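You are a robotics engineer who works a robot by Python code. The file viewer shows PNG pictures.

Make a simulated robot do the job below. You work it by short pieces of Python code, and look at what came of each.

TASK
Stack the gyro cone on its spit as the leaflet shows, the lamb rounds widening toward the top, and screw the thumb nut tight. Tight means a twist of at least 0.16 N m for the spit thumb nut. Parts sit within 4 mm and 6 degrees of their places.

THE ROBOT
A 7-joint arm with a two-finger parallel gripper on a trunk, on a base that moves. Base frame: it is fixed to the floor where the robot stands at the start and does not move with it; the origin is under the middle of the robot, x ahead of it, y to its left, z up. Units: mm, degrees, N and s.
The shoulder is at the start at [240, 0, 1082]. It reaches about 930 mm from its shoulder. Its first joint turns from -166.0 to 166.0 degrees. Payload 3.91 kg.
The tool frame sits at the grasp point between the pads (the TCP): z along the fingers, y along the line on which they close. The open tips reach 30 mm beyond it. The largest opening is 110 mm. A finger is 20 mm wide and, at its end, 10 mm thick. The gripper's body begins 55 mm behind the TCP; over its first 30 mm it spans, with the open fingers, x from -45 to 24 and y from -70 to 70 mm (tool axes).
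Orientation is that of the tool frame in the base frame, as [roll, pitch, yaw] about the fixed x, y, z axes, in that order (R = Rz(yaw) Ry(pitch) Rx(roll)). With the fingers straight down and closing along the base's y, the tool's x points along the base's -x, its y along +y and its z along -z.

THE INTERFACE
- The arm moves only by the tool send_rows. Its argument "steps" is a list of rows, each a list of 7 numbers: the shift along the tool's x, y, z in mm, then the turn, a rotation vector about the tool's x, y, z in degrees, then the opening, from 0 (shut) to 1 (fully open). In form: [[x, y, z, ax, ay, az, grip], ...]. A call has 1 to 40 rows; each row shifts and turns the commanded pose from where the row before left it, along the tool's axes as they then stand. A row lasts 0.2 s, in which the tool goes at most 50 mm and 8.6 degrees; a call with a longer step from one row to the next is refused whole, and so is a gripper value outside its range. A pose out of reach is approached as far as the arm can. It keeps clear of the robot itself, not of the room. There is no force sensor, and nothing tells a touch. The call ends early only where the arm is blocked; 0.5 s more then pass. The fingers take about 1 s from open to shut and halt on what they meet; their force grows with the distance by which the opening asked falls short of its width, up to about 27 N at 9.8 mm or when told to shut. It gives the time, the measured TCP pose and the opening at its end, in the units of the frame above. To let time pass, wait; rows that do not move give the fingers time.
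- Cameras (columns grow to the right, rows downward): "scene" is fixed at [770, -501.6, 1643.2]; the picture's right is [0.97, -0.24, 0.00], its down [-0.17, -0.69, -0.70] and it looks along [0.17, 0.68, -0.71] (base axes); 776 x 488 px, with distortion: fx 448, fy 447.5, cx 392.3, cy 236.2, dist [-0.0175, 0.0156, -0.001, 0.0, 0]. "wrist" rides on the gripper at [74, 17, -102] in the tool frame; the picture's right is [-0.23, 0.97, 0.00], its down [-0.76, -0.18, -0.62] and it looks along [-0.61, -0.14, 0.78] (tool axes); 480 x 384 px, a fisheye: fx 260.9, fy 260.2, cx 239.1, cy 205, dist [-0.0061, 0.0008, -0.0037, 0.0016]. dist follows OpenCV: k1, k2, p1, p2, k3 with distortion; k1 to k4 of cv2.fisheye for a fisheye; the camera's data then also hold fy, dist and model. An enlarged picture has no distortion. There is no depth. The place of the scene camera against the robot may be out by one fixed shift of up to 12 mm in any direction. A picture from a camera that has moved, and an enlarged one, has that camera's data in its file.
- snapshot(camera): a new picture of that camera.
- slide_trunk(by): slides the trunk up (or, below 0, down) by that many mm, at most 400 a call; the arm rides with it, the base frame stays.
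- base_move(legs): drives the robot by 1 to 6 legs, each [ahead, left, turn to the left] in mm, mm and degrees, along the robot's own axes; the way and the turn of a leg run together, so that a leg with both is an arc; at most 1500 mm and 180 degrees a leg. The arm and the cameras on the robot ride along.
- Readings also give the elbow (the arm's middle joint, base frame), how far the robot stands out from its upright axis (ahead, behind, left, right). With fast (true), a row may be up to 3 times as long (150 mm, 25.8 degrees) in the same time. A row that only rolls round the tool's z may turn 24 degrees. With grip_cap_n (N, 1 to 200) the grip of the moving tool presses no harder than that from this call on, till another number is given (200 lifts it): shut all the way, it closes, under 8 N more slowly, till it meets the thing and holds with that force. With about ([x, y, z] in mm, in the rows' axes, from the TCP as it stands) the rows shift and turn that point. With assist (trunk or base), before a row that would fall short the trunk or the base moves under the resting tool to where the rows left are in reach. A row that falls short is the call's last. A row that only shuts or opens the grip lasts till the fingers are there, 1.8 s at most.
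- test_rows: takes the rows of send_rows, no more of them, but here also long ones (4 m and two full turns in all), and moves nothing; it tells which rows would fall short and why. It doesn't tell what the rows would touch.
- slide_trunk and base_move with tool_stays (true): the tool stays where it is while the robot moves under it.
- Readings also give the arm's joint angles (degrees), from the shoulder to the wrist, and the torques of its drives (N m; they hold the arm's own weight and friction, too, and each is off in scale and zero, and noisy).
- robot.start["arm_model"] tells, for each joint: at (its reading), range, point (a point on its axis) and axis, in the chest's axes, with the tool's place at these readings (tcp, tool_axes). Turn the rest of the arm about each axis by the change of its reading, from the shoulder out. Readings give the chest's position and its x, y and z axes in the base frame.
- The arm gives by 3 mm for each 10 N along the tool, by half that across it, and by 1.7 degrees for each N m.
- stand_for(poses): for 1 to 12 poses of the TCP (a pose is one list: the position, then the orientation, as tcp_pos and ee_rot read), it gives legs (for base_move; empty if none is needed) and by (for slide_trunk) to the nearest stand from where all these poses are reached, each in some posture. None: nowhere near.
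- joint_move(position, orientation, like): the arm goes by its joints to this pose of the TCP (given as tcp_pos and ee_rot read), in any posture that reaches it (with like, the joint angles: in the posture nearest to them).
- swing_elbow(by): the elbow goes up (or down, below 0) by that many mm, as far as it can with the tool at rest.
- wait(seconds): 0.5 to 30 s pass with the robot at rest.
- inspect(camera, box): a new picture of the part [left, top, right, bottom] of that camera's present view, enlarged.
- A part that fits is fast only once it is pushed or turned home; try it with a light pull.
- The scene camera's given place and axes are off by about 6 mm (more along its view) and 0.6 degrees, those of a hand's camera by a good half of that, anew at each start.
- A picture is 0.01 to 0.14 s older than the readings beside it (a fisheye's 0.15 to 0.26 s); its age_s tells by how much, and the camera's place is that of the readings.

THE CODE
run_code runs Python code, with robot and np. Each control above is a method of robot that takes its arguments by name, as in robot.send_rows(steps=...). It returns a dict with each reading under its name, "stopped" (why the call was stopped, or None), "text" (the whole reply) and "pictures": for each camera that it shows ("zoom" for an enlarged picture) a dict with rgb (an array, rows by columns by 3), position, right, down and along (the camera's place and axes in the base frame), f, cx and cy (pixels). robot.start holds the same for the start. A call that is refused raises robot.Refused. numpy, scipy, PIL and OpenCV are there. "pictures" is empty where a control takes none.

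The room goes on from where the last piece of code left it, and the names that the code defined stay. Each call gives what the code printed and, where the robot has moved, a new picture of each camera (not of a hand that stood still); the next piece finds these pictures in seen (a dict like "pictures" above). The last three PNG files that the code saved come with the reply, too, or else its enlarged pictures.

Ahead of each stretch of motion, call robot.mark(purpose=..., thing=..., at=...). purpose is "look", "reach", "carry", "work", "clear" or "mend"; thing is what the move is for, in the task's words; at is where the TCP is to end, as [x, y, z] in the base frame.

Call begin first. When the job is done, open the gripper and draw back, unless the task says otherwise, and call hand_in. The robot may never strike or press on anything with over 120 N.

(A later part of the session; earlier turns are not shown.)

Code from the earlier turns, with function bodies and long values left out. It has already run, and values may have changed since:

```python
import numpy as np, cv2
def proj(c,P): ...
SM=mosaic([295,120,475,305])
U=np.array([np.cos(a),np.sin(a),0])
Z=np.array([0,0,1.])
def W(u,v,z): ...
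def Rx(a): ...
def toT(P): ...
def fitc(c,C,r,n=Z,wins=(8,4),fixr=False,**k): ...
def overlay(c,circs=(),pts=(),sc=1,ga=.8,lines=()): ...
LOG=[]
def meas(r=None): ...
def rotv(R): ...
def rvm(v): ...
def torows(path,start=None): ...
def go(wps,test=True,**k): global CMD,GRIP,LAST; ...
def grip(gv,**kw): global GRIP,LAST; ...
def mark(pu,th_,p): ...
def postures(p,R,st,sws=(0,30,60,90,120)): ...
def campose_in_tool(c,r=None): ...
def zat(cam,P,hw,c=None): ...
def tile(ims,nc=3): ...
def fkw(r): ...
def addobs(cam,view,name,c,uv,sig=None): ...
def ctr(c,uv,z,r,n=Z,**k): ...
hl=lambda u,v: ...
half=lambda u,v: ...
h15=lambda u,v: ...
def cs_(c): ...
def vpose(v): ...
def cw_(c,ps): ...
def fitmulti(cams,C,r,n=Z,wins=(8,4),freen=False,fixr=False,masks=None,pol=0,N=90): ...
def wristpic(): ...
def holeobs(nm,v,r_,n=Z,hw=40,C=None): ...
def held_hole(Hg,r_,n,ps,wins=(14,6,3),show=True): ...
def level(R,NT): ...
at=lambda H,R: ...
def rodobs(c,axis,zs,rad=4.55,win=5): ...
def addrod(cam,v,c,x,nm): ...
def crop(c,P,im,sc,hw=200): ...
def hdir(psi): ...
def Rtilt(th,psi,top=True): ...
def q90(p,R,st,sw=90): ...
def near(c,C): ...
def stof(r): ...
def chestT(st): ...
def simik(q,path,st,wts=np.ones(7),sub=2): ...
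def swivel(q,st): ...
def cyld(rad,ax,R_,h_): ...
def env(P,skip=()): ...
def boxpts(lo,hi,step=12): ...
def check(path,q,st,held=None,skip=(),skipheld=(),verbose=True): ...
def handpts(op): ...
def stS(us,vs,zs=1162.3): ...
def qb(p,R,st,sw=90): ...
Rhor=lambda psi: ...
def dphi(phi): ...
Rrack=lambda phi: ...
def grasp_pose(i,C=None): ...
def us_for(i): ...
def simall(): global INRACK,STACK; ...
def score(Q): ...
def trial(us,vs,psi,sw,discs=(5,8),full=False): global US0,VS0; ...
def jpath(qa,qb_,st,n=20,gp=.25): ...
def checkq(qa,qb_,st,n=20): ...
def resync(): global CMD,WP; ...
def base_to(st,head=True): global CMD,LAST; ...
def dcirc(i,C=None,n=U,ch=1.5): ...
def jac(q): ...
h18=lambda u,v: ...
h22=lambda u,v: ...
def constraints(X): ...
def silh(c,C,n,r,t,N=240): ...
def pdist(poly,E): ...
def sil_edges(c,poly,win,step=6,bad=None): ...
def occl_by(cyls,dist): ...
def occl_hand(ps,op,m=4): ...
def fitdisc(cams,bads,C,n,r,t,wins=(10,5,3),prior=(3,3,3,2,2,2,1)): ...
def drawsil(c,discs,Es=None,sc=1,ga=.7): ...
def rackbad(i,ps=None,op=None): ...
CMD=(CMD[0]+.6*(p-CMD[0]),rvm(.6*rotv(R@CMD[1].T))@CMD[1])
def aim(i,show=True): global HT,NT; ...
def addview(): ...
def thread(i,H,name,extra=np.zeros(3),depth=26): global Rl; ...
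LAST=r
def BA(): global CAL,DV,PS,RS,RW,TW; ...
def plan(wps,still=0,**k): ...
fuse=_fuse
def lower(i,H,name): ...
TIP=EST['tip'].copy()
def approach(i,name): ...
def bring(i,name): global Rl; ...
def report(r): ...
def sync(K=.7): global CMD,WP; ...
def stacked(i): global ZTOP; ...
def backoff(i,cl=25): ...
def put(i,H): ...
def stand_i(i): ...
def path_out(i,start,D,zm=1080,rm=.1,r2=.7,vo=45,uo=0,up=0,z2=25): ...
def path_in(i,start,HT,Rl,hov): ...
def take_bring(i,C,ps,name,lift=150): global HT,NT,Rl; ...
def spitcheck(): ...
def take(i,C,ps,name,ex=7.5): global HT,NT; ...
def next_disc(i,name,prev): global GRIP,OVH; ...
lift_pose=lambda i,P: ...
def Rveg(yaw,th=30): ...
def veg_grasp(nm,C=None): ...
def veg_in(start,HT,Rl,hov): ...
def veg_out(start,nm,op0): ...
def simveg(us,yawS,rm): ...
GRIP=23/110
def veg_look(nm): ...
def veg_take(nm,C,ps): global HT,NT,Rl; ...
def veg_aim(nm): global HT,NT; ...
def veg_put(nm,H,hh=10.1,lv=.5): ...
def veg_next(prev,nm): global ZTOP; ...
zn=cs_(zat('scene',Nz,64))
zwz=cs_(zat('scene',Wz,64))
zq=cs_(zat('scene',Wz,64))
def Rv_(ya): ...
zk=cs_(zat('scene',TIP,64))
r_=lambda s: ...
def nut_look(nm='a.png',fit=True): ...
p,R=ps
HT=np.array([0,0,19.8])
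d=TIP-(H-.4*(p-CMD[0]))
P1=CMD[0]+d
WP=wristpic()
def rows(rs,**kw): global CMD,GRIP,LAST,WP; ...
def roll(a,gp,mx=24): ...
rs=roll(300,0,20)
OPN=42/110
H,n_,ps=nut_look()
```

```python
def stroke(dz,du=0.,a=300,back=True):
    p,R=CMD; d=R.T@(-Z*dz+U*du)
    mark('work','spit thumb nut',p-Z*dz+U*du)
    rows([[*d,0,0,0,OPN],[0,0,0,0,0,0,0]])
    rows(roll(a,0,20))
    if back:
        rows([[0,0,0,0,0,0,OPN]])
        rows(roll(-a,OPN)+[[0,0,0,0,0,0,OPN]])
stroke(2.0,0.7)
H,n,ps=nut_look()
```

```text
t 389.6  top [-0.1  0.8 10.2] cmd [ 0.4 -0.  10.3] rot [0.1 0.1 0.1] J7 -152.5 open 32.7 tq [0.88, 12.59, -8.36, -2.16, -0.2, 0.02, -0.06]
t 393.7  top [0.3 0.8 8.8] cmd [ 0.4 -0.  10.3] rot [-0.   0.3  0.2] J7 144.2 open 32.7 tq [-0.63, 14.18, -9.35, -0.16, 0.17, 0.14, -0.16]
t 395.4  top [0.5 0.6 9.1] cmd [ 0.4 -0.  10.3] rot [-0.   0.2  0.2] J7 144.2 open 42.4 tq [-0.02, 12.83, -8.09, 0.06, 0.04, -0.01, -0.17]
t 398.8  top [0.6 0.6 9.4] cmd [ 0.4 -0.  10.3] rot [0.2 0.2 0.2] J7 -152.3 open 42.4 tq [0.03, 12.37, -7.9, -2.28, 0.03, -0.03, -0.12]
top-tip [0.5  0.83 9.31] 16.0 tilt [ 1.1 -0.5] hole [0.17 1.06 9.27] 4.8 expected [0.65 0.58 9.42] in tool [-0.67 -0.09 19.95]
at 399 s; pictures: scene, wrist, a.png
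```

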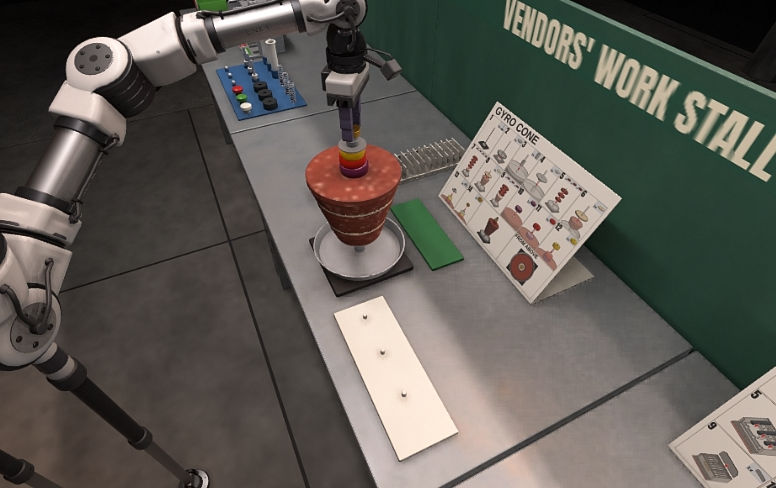

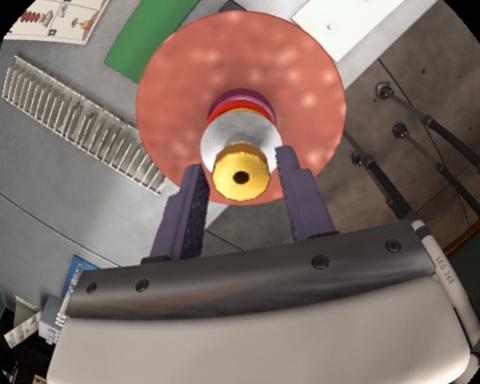

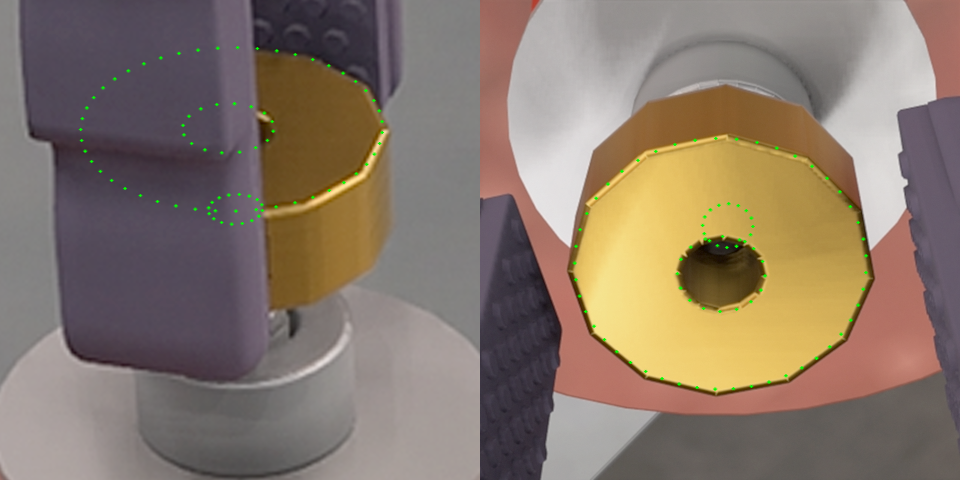

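```python
stroke(1.6,0.0)
H,n,ps=nut_look()
```

```text
t 399.9  top [0.7 1.1 8.3] cmd [ 0.4 -0.   8.7] rot [0.1 0.2 0.2] J7 -152.3 open 32.6 tq [0.26, 13.02, -7.73, -3.1, 0.02, -0.06, -0.17]
t 404.0  top [0.7 0.6 6.5] cmd [ 0.4 -0.   8.7] rot [ 0.   0.2 -0. ] J7 144.4 open 32.6 tq [-0.05, 15.27, -10.39, -1.73, 0.15, 0.02, -0.15]
t 405.6  top [0.6 0.3 7.9] cmd [ 0.4 -0.   8.7] rot [-0.   0.2 -0. ] J7 144.3 open 42.4 tq [0.82, 12.85, -8.15, -0.22, -0.02, 0.04, -0.06]
t 408.8  top [0.6 0.3 8.6] cmd [ 0.4 -0.   8.7] rot [-0.  -0.1  0.4] J7 -152.3 open 42.4 tq [0.4, 12.32, -7.29, -2.12, -0.12, 0.01, -0.09]
top-tip [0.07 1.05 8.27] 16.1 tilt [ 1.  -1.2] hole [-0.31  1.51  7.94] 4.8 expected [0.61 0.33 8.65] in tool [-1.45 -0.38 20.51]
at 409 s; pictures: scene, wrist, a.png
```

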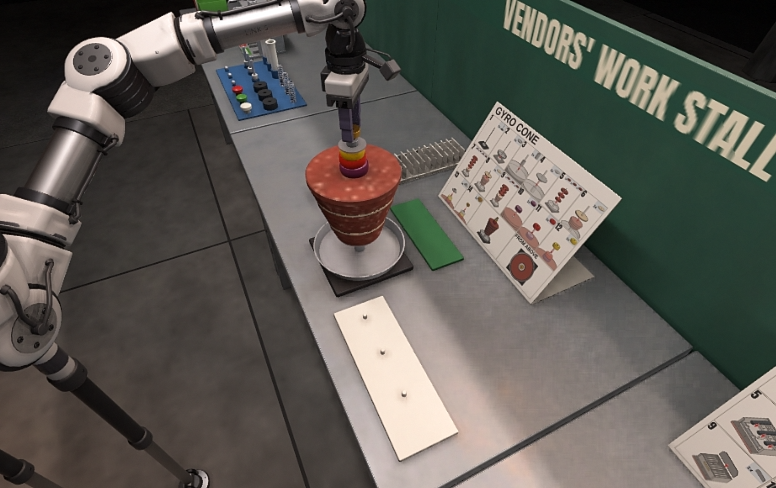

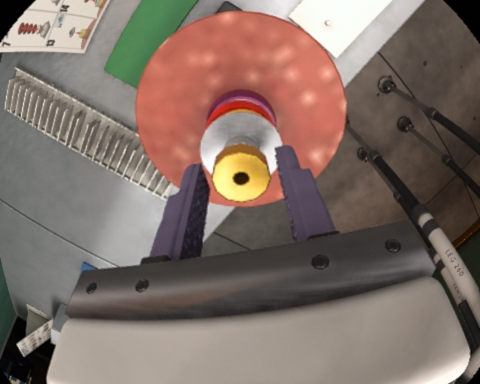

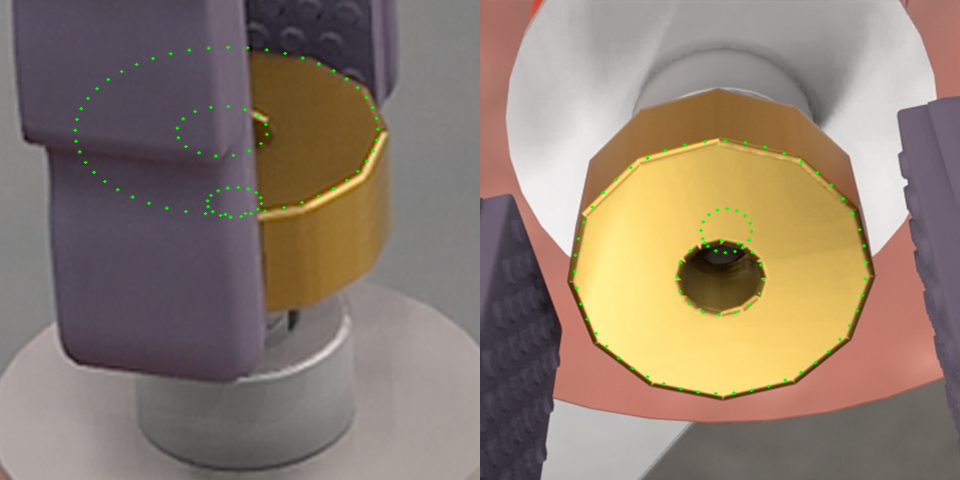

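```python
def stroke(dz,du=0.,a=300,back=True,cap=14):
    p,R=CMD; d=R.T@(-Z*dz+U*du)
    mark('work','spit thumb nut',p-Z*dz+U*du)
    rows([[*d,0,0,0,OPN],[0,0,0,0,0,0,0]],grip_cap_n=cap)
    rows(roll(a,0,20))
    if back:
        rows([[0,0,0,0,0,0,OPN]])
        rows(roll(-a,OPN)+[[0,0,0,0,0,0,OPN]])
stroke(1.2,-0.3)
H,n,ps=nut_look()
```

```text
t 409.9  top [-0.7  0.8  6.5] cmd [ 0.1 -0.   7.5] rot [ 0.  -0.1  0.3] J7 -152.4 open 32.5 tq [0.05, 12.17, -8.15, -1.91, -0.11, -0.04, -0.09]
t 414.0  top [-0.1  0.3  4.9] cmd [ 0.1 -0.   7.5] rot [-0.   0.2  0.1] J7 144.1 open 32.5 tq [1.11, 14.42, -10.62, -0.49, -0.03, 0.08, -0.08]
t 415.4  top [0.3 0.3 6.4] cmd [ 0.1 -0.   7.5] rot [0.  0.2 0. ] J7 144.2 open 41.4 tq [-0.07, 12.96, -8.43, -0.37, 0.03, 0.02, -0.17]
t 418.8  top [-0.6  1.1  6.9] cmd [ 0.1 -0.   7.5] rot [0.2 0.1 0.4] J7 -152.5 open 41.4 tq [0.49, 12.33, -7.63, -2.03, -0.04, 0.02, -0.2]
top-tip [-0.42  1.33  7.1 ] 16.1 tilt [ 0.  -1.2] hole [-0.33  1.61  7.04] 4.6 expected [-0.65  1.09  6.88] in tool [-0.07 -0.61 19.64]
at 419 s; pictures: scene, wrist, a.png
```

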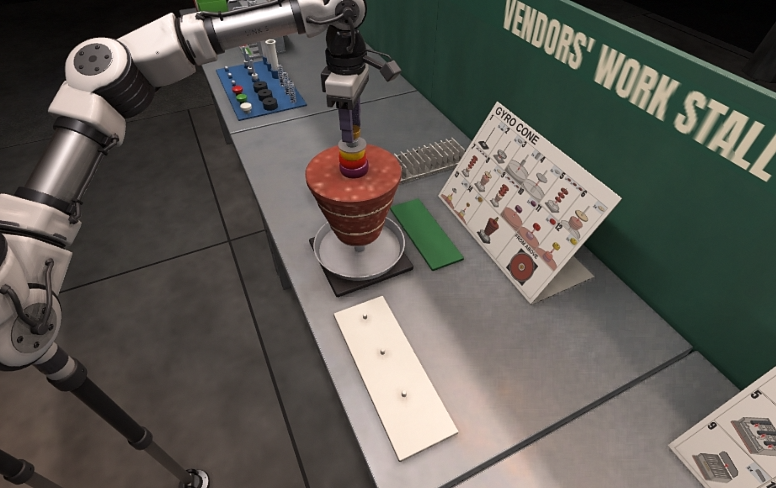

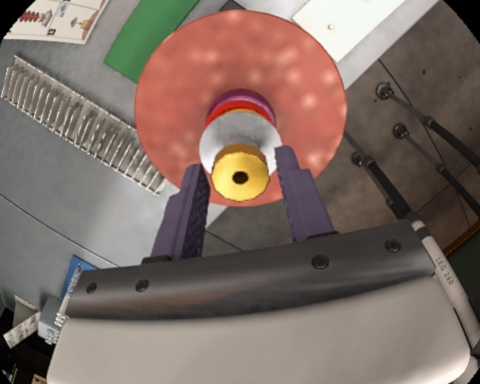

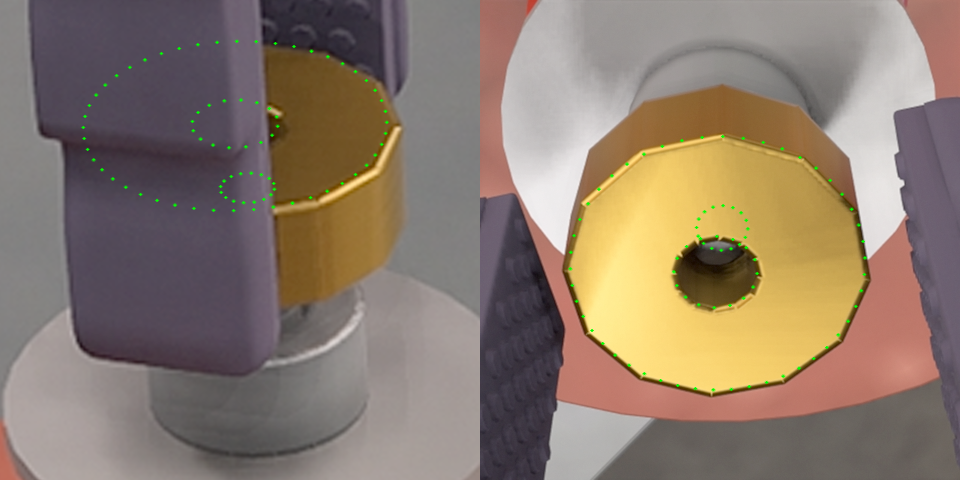

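```python
stroke(1.5,0.)
H,n,ps=nut_look()
```

```text
t 419.9  top [0.2 0.6 5. ] cmd [ 0.1 -0.   6. ] rot [0.2 0.1 0.3] J7 -152.6 open 32.4 tq [0.3, 11.93, -7.52, -2.01, -0.18, -0.06, -0.03]
t 424.0  top [-0.3  1.   4.4] cmd [ 0.1 -0.   6. ] rot [0.  0.2 0.3] J7 143.9 open 32.4 tq [0.4, 14.99, -10.26, -1.45, 0.09, 0.07, -0.16]
t 425.4  top [0.6 0.5 5.9] cmd [ 0.1 -0.   6. ] rot [0.  0.2 0.3] J7 144.0 open 41.7 tq [-0.41, 12.67, -8.72, -0.03, -0.02, 0.02, -0.16]
t 428.7  top [-0.2 -0.5  5.8] cmd [ 0.1 -0.   6. ] rot [0.1 0.2 0.4] J7 -153.5 open 41.7 tq [-0.47, 12.6, -7.84, -2.42, -0.01, 0.02, -0.05]
top-tip [ 0.25 -0.36  6.33] 16.5 tilt [-0.4  2.5] hole [-0.17 -0.    5.63] 4.9 expected [-0.21 -0.45  5.79] in tool [-0.24 -0.38 19.97]
at 429 s; pictures: scene, wrist, a.png
```

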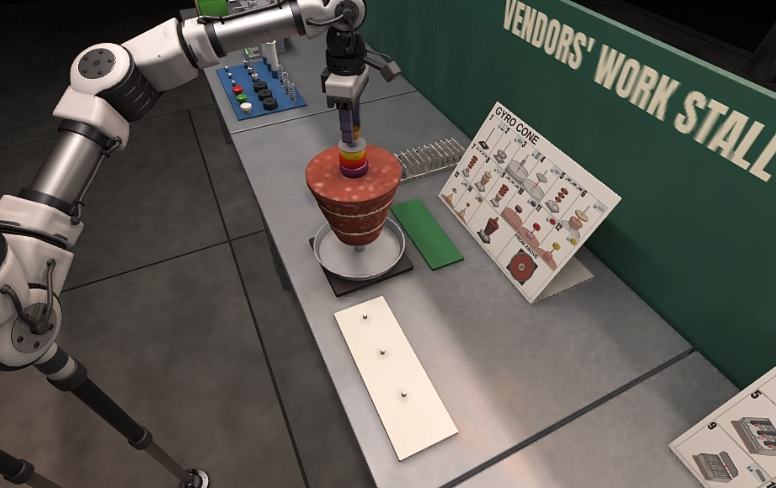

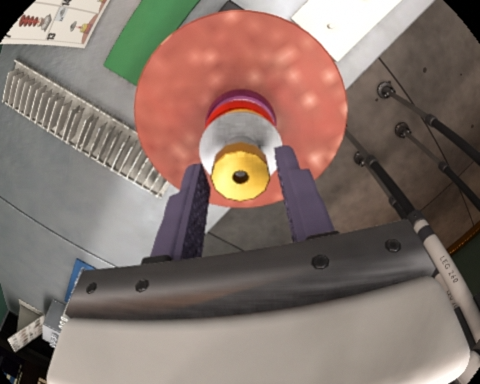

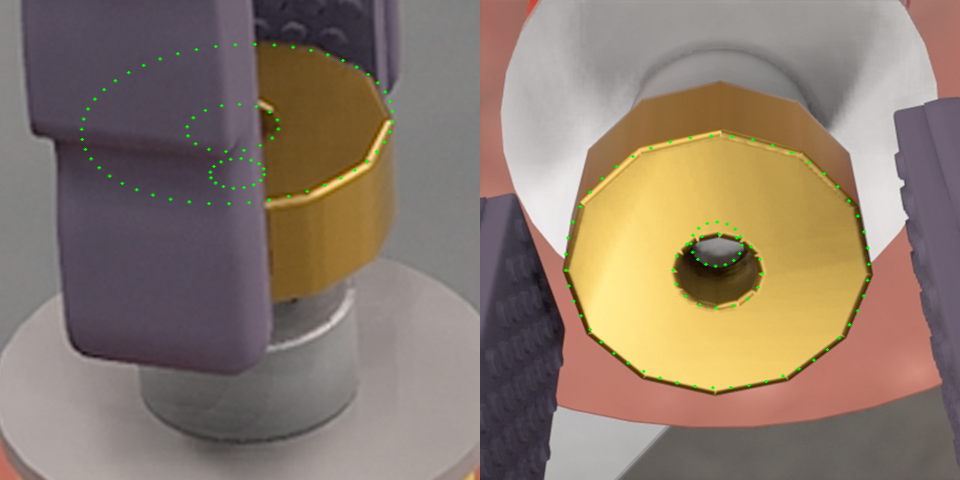

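```python
r=robot.snapshot(camera='wrist'); print(r.keys()); print(r['text'][:900])
print([robot.snapshot(camera='wrist').get('joint torques') for _ in range(5)])
q=[(l[1]['joint angles'][6],l[1]['joint torques'][6],l[1]['opening']) for l in LOG[-30:]]
print(q)
```

```text
dict_keys(['stopped', 'text', 'taken', 'pictures'])
taken
[None, None, None, None, None]
[(36.1, -0.09, 50.1), (37.4, -0.09, 39.2), (37.0, -0.17, 39.2), (98.2, -0.1, 23.0), (96.5, -0.05, 23.0), (96.4, -0.1, 23.0), (-99.9, -0.13, 45.6), (-100.1, -0.18, 45.6), (-152.3, -0.11, 32.3), (-153.1, 0.0, 32.3), (-153.0, -0.08, 32.3), (144.0, -0.04, 32.3), (143.9, -0.09, 42.6), (-152.7, 0.03, 42.6), (-152.5, -0.06, 32.7), (144.2, -0.16, 32.7), (144.2, -0.17, 42.4), (-152.3, -0.12, 42.4), (-152.3, -0.17, 32.6), (144.4, -0.15, 32.6), (144.3, -0.06, 42.4), (-152.3, -0.09, 42.4), (-152.4, -0.09, 32.5), (144.1, -0.08, 32.5), (144.2, -0.17, 41.4), (-152.5, -0.2, 41.4), (-152.6, -0.03, 32.4), (143.9, -0.16, 32.4), (144.0, -0.16, 41.7), (-153.5, -0.05, 41.7)]
at 429 s; pictures: none, as the robot has not moved
```

```python
stroke(1.2,0.,back=False)
tq=LAST['joint torques'][6]
if tq<0.03 and LAST['opening']<32.9:
    rows([[0,0,0,0,0,0,OPN]]); rows(roll(-300,OPN)+[[0,0,0,0,0,0,OPN]])
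H,n,ps=nut_look()
```

```text
t 429.7  top [0.3 0.3 4.1] cmd [ 0.1 -0.   4.8] rot [0.1 0.1 0.4] J7 -153.4 open 32.8 tq [0.51, 11.99, -8.28, -2.2, -0.05, -0.1, -0.04]
t 433.8  top [-0.6  0.2  4.2] cmd [ 0.1 -0.   4.8] rot [ 0.1 -0.   0.1] J7 143.7 open 32.8 tq [0.1, 13.44, -8.53, -0.37, -0.09, 0.04, -0.11]
t 435.0  top [-0.6  0.1  4.2] cmd [ 0.1 -0.   4.8] rot [ 0.1 -0.   0.1] J7 143.7 open 41.4 tq [0.43, 13.02, -8.14, 0.12, 0.04, -0.05, -0.12]
t 438.2  top [0.5 0.4 3.5] cmd [ 0.1 -0.   4.8] rot [0.1 0.3 0.4] J7 -153.3 open 41.4 tq [0.37, 12.95, -7.9, -2.08, 0.12, -0.05, -0.06]
top-tip [-0.02  1.39  4.53] 16.7 tilt [-1.6  1.1] hole [-0.33  2.03  3.38] 4.7 expected [0.49 0.37 3.45] in tool [-1.67 -0.81 19.88]
at 438 s; pictures: scene, wrist, a.png
```

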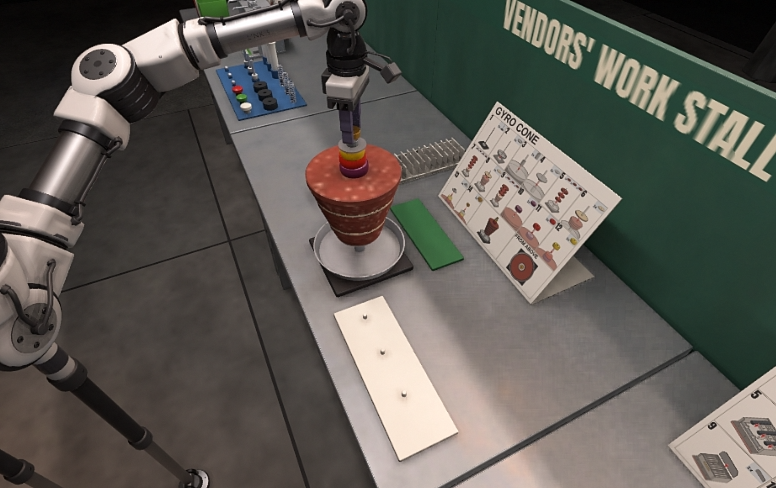

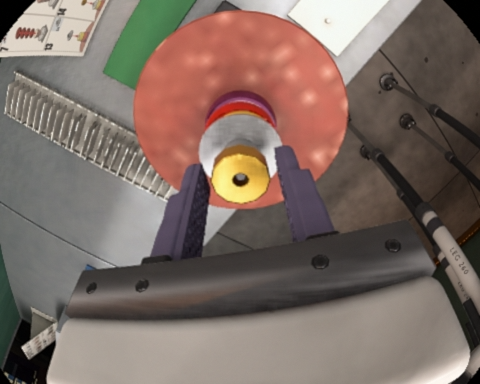

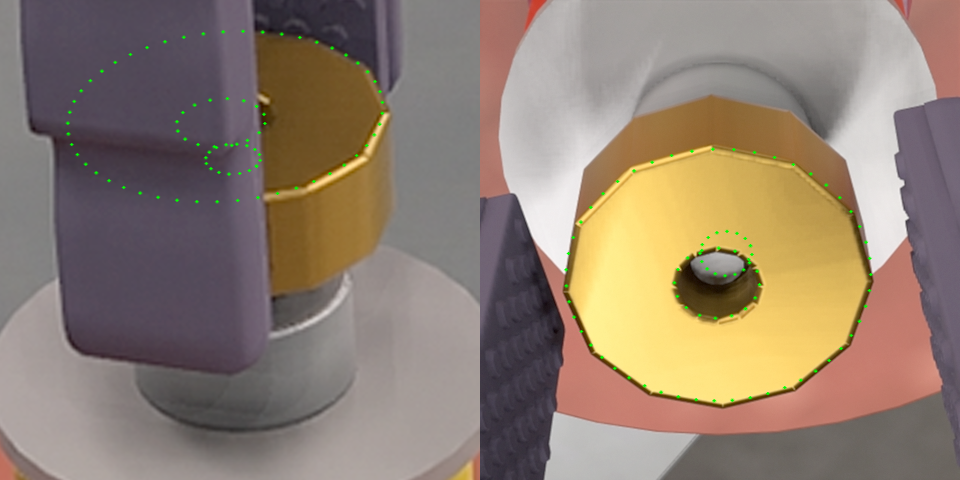

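```python
ps=fuse(LAST,WP); p,R=ps
zs=cs_(zat('scene',TIP-Z*8,40)); zw=cw_(zat('wrist',TIP+Z*3,22,cw_(WP,ps)),ps)
print(zs['rgb'].shape,zw['rgb'].shape, zs['f'], zw['f'])
from PIL import Image
Image.fromarray(zs['rgb']).resize((1164,732),Image.BICUBIC).save('b.png'); Image.fromarray(zw['rgb']).resize((960,768),Image.BICUBIC).save('c.png')
print(proj(zs,np.array([TIP,TIP+Z,TIP-14*Z])), proj(zw,np.array([TIP,TIP+Z,TIP+4.5*Z])))
```

```text
(487, 776, 3) (480, 480, 3) 4340.9 1790.6
[[364.74 169.72]
 [364.44 165.36]
 [368.84 230.09]] [[240.73 229.52]
 [240.85 235.92]
 [241.29 258.84]]
at 438 s; pictures: b.png, c.png
```

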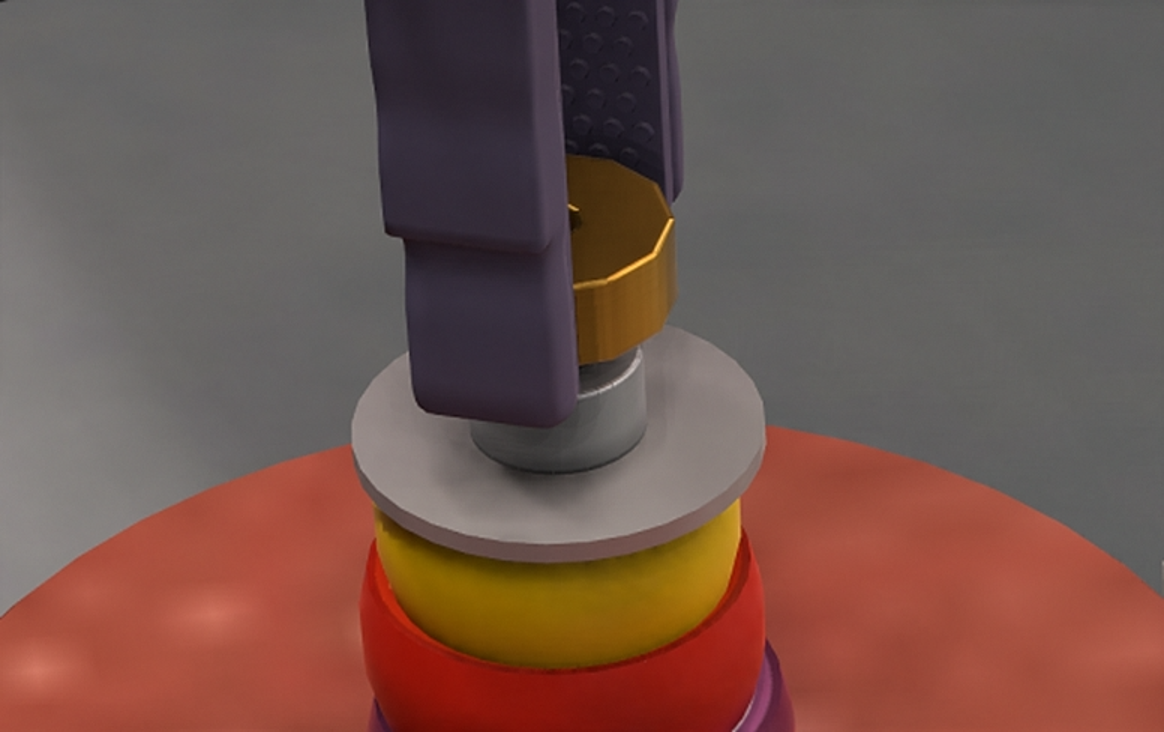

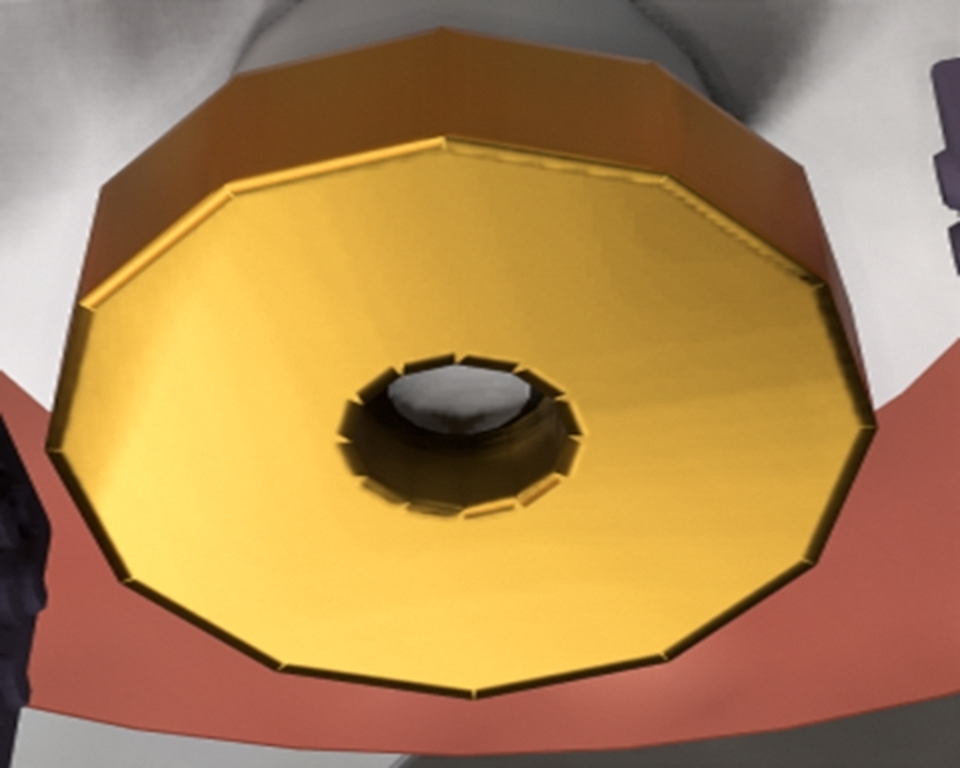

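```python
def feel(dz,du=0.,step=60,cap=14):
    p,R=CMD; d=R.T@(-Z*dz+U*du)
    mark('work','spit thumb nut',p-Z*dz+U*du)
    rows([[*d,0,0,0,OPN],[0,0,0,0,0,0,0]],grip_cap_n=cap); o0=LAST['opening']
    a=0
    while a<300:
        rows([[0,0,0,0,0,step/3,0]]*3); a+=step
        if LAST['joint torques'][6]>0.03 or LAST['opening']>o0+0.35:
            print('rise at',a); return a,True
    return a,False
a,hit=feel(0.9)
if not hit:
    rows([[0,0,0,0,0,0,OPN]]); rows(roll(-300,OPN)+[[0,0,0,0,0,0,OPN]])
H,n,ps=nut_look()
```

```text
t 439.5  top [0.4 0.1 2.2] cmd [ 0.1 -0.   3.9] rot [0.1 0.2 0.2] J7 -153.3 open 32.6 tq [-0.49, 13.5, -7.45, -1.99, 0.05, 0.0, -0.05]
t 440.8  top [0.2 0.7 2. ] cmd [ 0.1 -0.   3.9] rot [-0.1  0.1  0.3] J7 -94.7 open 32.6 tq [0.17, 12.33, -7.55, -1.09, 0.06, 0.19, 0.0]
t 441.8  top [0.8 0.2 2.6] cmd [ 0.1 -0.   3.9] rot [0.1 0.2 0.4] J7 -35.5 open 32.6 tq [-0.24, 13.02, -8.82, -0.09, -0.03, -0.12, -0.12]
t 442.8  top [ 0.4 -0.1  2.2] cmd [ 0.1 -0.   3.9] rot [-0.1  0.2  0.4] J7 24.0 open 32.7 tq [0.26, 12.55, -8.74, 0.07, -0.11, 0.11, -0.12]
t 443.8  top [-0.1  0.3  3.2] cmd [ 0.1 -0.   3.9] rot [-0.3  0.1  0.5] J7 83.5 open 32.6 tq [0.0, 13.19, -8.26, 0.01, 0.1, 0.19, 0.01]
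t 444.8  top [-0.4  0.7  3.2] cmd [ 0.1 -0.   3.9] rot [-0.   0.2  0.3] J7 143.6 open 32.7 tq [0.63, 13.03, -8.05, -0.64, 0.11, -0.03, -0.05]
t 445.6  top [-0.4  0.7  3.2] cmd [ 0.1 -0.   3.9] rot [-0.   0.2  0.3] J7 143.6 open 41.6 tq [0.22, 13.08, -8.22, -0.5, -0.01, 0.0, 0.01]
t 448.9  top [-0.3 -0.4  3.1] cmd [ 0.1 -0.   3.9] rot [-0.2  0.2  0.5] J7 -153.5 open 41.6 tq [0.02, 12.84, -8.28, -1.91, -0.02, 0.0, -0.08]
top-tip [-0.14 -0.39  5.87] 16.3 tilt [-0.3  1.1] hole [-0.51  0.23  5.12] 4.9 expected [-0.3  -0.44  3.14] in tool [-0.59 -0.4  17.82]
at 449 s; pictures: scene, wrist, a.png
```

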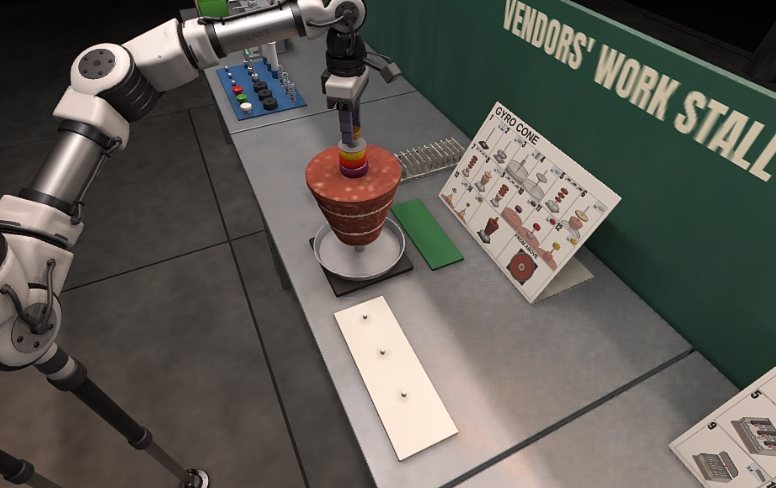

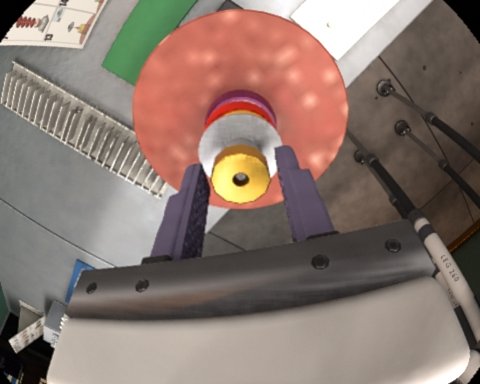

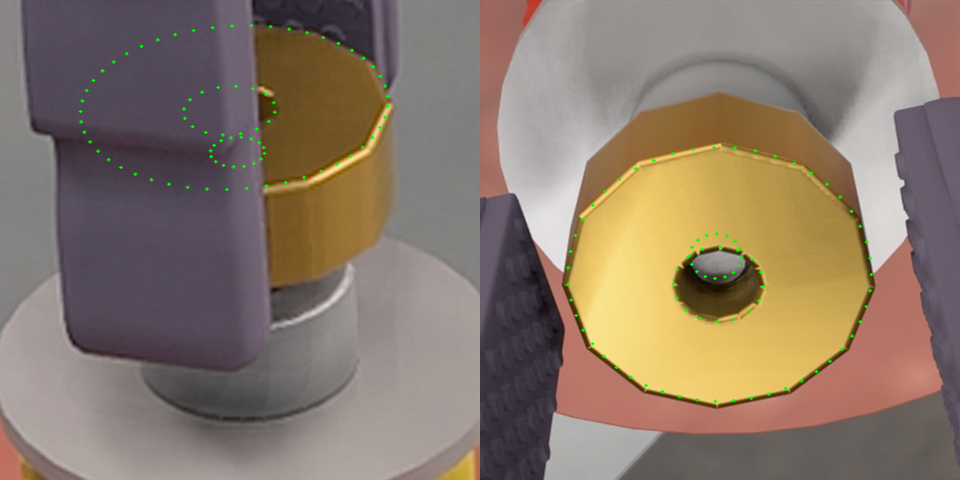

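```python
from scipy.optimize import least_squares
from scipy.ndimage import map_coordinates
def nut_angle(nm='b.png',h=5.0):
    ps=fuse(LAST,WP); p,R=ps; C=TIP+Z*h
    zw=cw_(zat('wrist',C,30,cw_(WP,ps)),ps)
    s=12.; g=(np.arange(576)-287.5)/s; X,Y=np.meshgrid(g,-g)
    P=C+X[...,None]*np.array([1.,0,0])+Y[...,None]*np.array([0,1.,0]); q=proj(zw,P.reshape(-1,3)).reshape(576,576,2).astype(np.float32)
    im=cv2.remap(zw['rgb'],q[...,0],q[...,1],cv2.INTER_CUBIC); f=im.astype(float)
    m=((f[...,0]>150)&(f[...,1]>0.68*f[...,0])&(f[...,2]<0.68*f[...,1])).astype(np.uint8)
    m=cv2.morphologyEx(m,cv2.MORPH_CLOSE,np.ones((5,5)))
    c=max(cv2.findContours(m,cv2.RETR_EXTERNAL,cv2.CHAIN_APPROX_NONE)[0],key=cv2.contourArea)[:,0].astype(float)
    x=(c[:,0]-287.5)/s; y=-(c[:,1]-287.5)/s
    def res(k):
        dx=x-k[0]; dy=y-k[1]; dx,dy=dx*(1+k[4])+k[5]*dy,dy*(1-k[4])+k[5]*dx
        t=np.degrees(np.arctan2(dy,dx)); return np.hypot(dx,dy)*np.cos(np.radians((t-k[3]+15)%30-15))-k[2]
    o=min((least_squares(res,[x.mean(),y.mean(),15.8,a0,0,0],loss='cauchy',f_scale=.1) for a0 in range(0,30,5)),key=lambda o:o.cost)
    ty=np.degrees(np.arctan2(R[1,1],R[0,1])); k=o.x
    print('nut flats at',round(k[3]%30,1),'tool y at',round(ty%30,1),'(ccw, world) nut-tool',round((k[3]-ty+15)%30-15,1),'centre',k[:2].round(1),'r',round(k[2],2),'med',np.median(abs(o.fun)).round(2))
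    Image.fromarray(im).save(nm); return k[3]%30
A0=nut_angle(); 
zs=cs_(zat('scene',TIP-Z*8,40)); Image.fromarray(zs['rgb']).resize((1164,732),Image.BICUBIC).save('c.png')
```

```text
nut flats at 5.2 tool y at 4.1 (ccw, world) nut-tool 1.1 centre [-0.3  0.2] r 15.99 med 0.07
at 449 s; pictures: b.png, c.png
```

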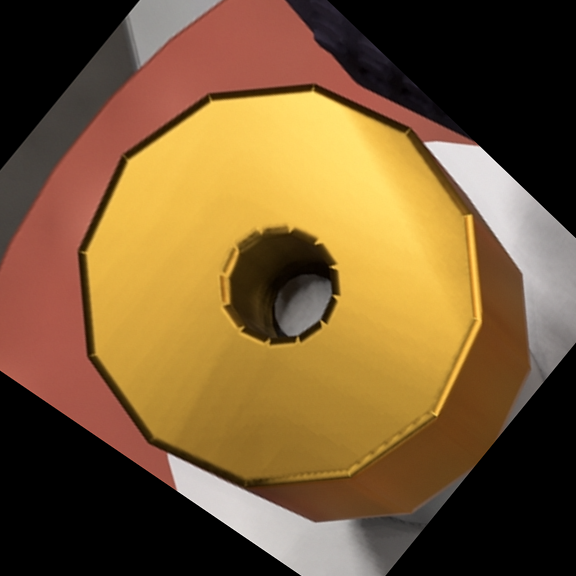

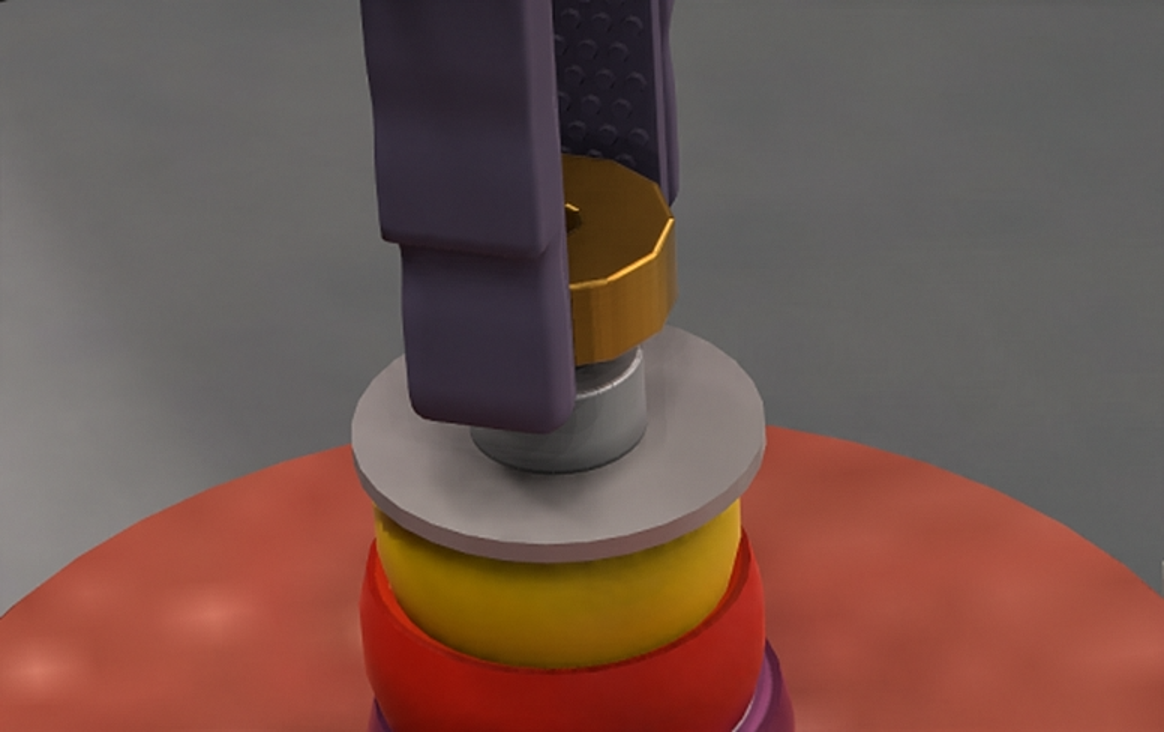

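```python
mark('work','spit thumb nut',CMD[0])
rows([[0,0,0,0,0,0,0]],grip_cap_n=200)
rows([[0,0,0,0,0,3.5,0],[0,0,0,0,0,3.5,0]])
def tq7(n=3):
    global LAST
    v=[LAST['joint torques'][6]]
    for _ in range(n):
        r=robot.wait(seconds=0.5); v.append(r['joint torques'][6])
    print('J7 torque',v,'mean+0.11 =',round(np.mean(v)+0.11,2),'J7',r['joint angles'][6],'open',r['opening'])
tq7(2); WP=wristpic(); A1=nut_angle()
```

```text
t 450.0  top [0.2 0.1 3.3] cmd [ 0.1 -0.   3.9] rot [-0.1  0.2  0.4] J7 -153.4 open 32.6 tq [0.03, 12.58, -8.17, -1.89, -0.13, -0.13, -0.09]
t 450.8  top [0.1 0.3 3.3] cmd [ 0.1 -0.   3.9] rot [-0.1  0.1  1.3] J7 -147.6 open 33.1 tq [0.51, 12.11, -8.6, -1.45, 0.08, -0.11, 0.27]
J7 torque [0.27, 0.22, 0.27] mean+0.11 = 0.36 J7 -147.4 open 32.8
nut flats at 3.7 tool y at 27.9 (ccw, world) nut-tool 5.8 centre [0.3 0.4] r 15.92 med 0.07
at 452 s; pictures: scene, wrist, b.png
```

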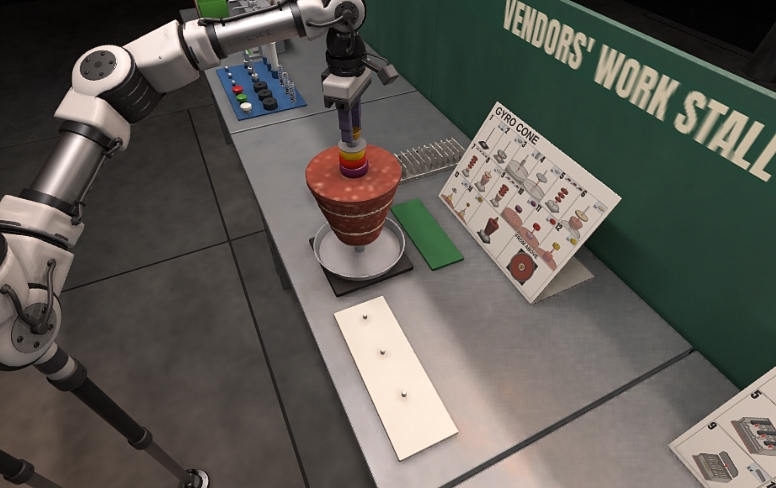

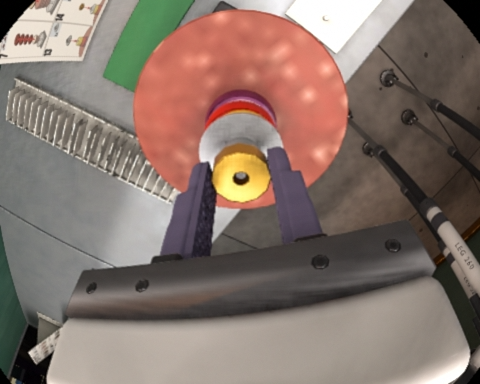

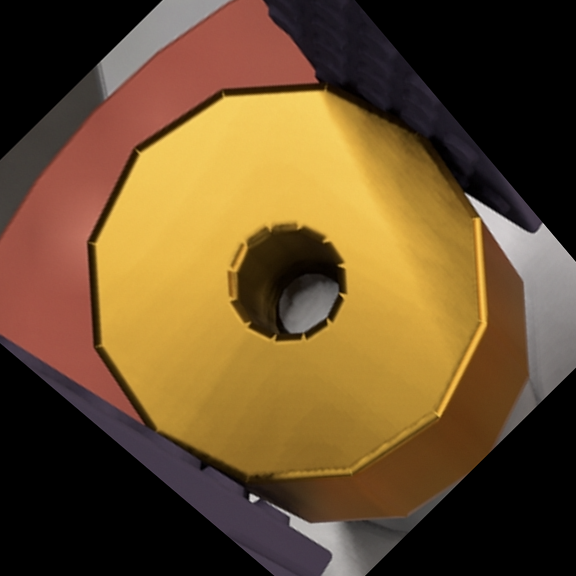

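```python
try: spitcheck()
except Exception as e: print('spitcheck',e)
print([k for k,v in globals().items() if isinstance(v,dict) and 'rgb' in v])
print(SM['rgb'].shape)
z=robot.inspect(camera='scene',box=[440,180,560,270])['pictures']['zoom']
Image.fromarray(z['rgb']).resize((z['rgb'].shape[1]*3//2,z['rgb'].shape[0]*3//2),Image.BICUBIC).save('b.png')
zs=cs_(zat('scene',TIP-Z*8,40)); im=zs['rgb'][120:340,280:480]; im=(255*(im/255.)**.7).astype(np.uint8); Image.fromarray(im).resize((800,880),Image.BICUBIC).save('c.png')
import os; print(sorted(os.listdir('.'))[:80])
```

```text
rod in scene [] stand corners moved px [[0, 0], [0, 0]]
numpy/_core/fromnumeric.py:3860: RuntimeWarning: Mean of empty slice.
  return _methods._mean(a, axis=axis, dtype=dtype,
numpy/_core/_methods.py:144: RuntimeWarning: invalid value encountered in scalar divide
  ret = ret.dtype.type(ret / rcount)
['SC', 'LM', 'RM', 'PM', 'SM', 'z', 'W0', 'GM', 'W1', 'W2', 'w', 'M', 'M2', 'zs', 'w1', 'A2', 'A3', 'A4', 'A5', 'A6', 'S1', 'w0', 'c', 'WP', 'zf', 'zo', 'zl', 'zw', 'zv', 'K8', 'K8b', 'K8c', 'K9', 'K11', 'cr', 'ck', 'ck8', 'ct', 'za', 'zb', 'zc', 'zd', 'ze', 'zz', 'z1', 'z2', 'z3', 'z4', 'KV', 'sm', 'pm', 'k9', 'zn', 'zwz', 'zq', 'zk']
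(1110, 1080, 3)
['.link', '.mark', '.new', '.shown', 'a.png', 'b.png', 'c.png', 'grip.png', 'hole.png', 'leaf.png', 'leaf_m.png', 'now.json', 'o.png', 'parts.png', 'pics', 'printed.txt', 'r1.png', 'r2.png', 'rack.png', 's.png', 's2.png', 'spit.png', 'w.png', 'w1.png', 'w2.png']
at 452 s; pictures: b.png, c.png
```

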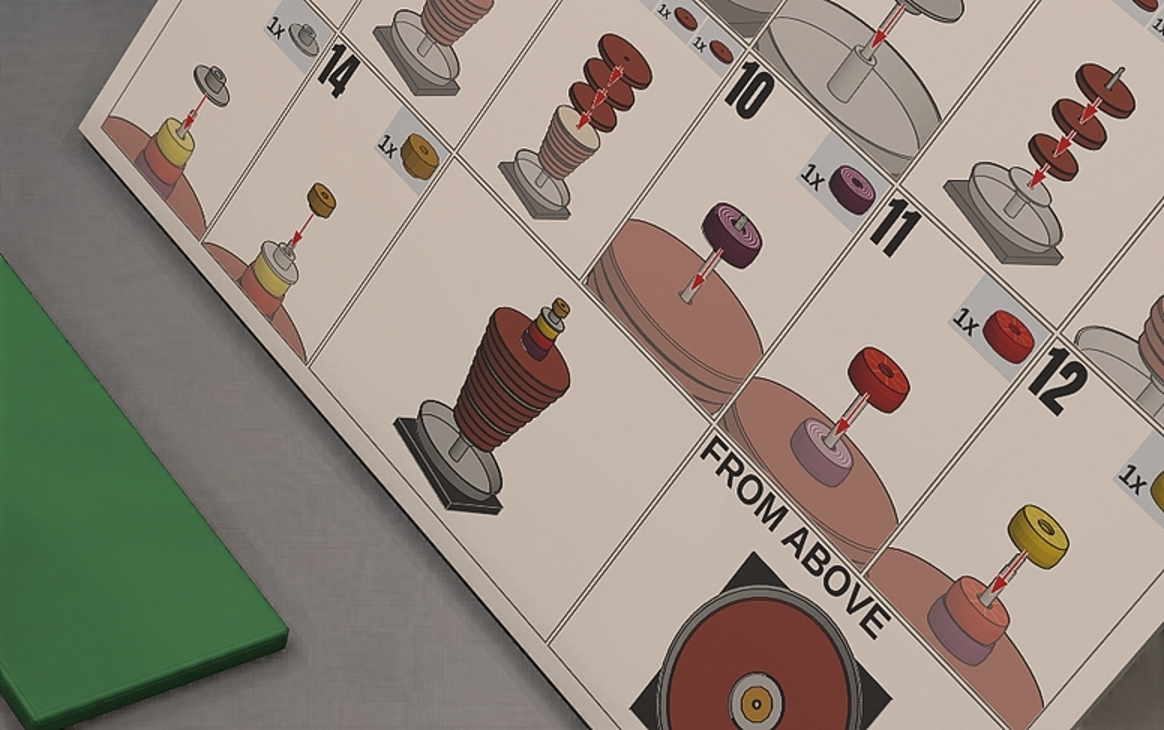

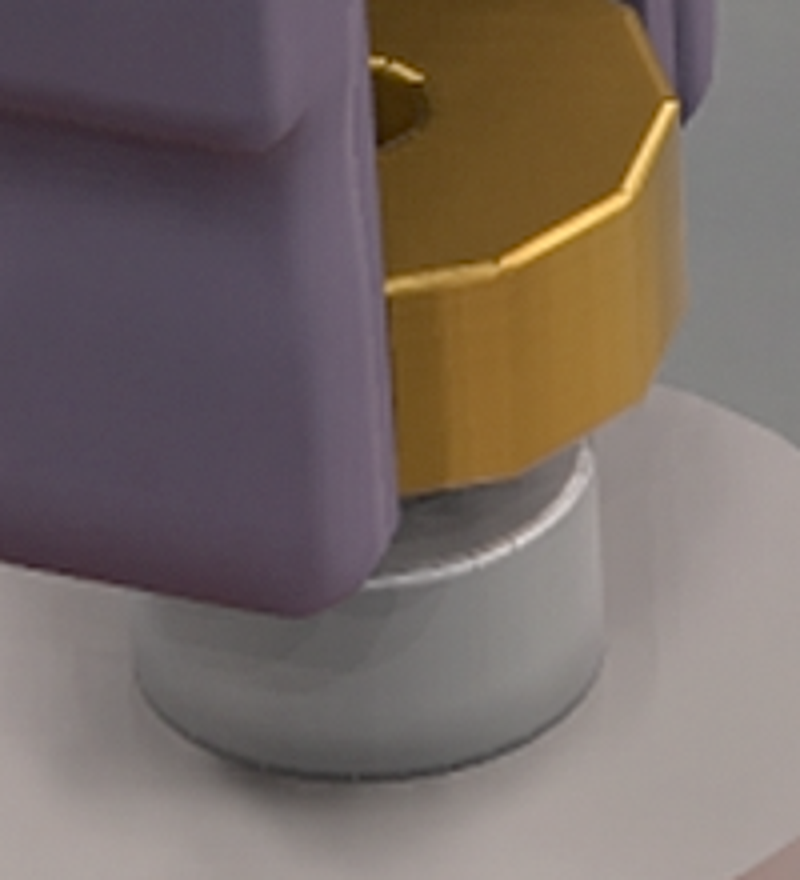

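```python
def ins(box,sc=1):
    z=robot.inspect(camera='scene',box=box)['pictures']['zoom']; return z
za_=ins([466,190,506,224]); zb_=ins([478,202,514,230])
def rot(im,c,a,s,w=500,h=600):
    M_=cv2.getRotationMatrix2D(c,a,s); M_[:,2]+=np.array([w/2,h/2])-np.array(c); return cv2.warpAffine(im,M_,(w,h),flags=cv2.INTER_CUBIC)
print(za_['rgb'].shape,zb_['rgb'].shape)
Image.fromarray(za_['rgb']).resize((za_['rgb'].shape[1]*2,za_['rgb'].shape[0]*2),Image.BICUBIC).save('a.png')
Image.fromarray(zb_['rgb']).resize((zb_['rgb'].shape[1]*2,zb_['rgb'].shape[0]*2),Image.BICUBIC).save('b.png')
ims=[cv2.resize(d['rgb'],(480,int(480*d['rgb'].shape[0]/d['rgb'].shape[1]))) for d in (zn,zwz,zq,zk)]
hh=max(i.shape[0] for i in ims); ims=[np.pad(i,((0,hh-i.shape[0]),(0,0),(0,0))) for i in ims]
Image.fromarray(np.vstack([np.hstack(ims[:2]),np.hstack(ims[2:])])).save('c.png')
```

```text
(487, 776, 3) (487, 776, 3)
at 452 s; pictures: a.png, b.png, c.png
```

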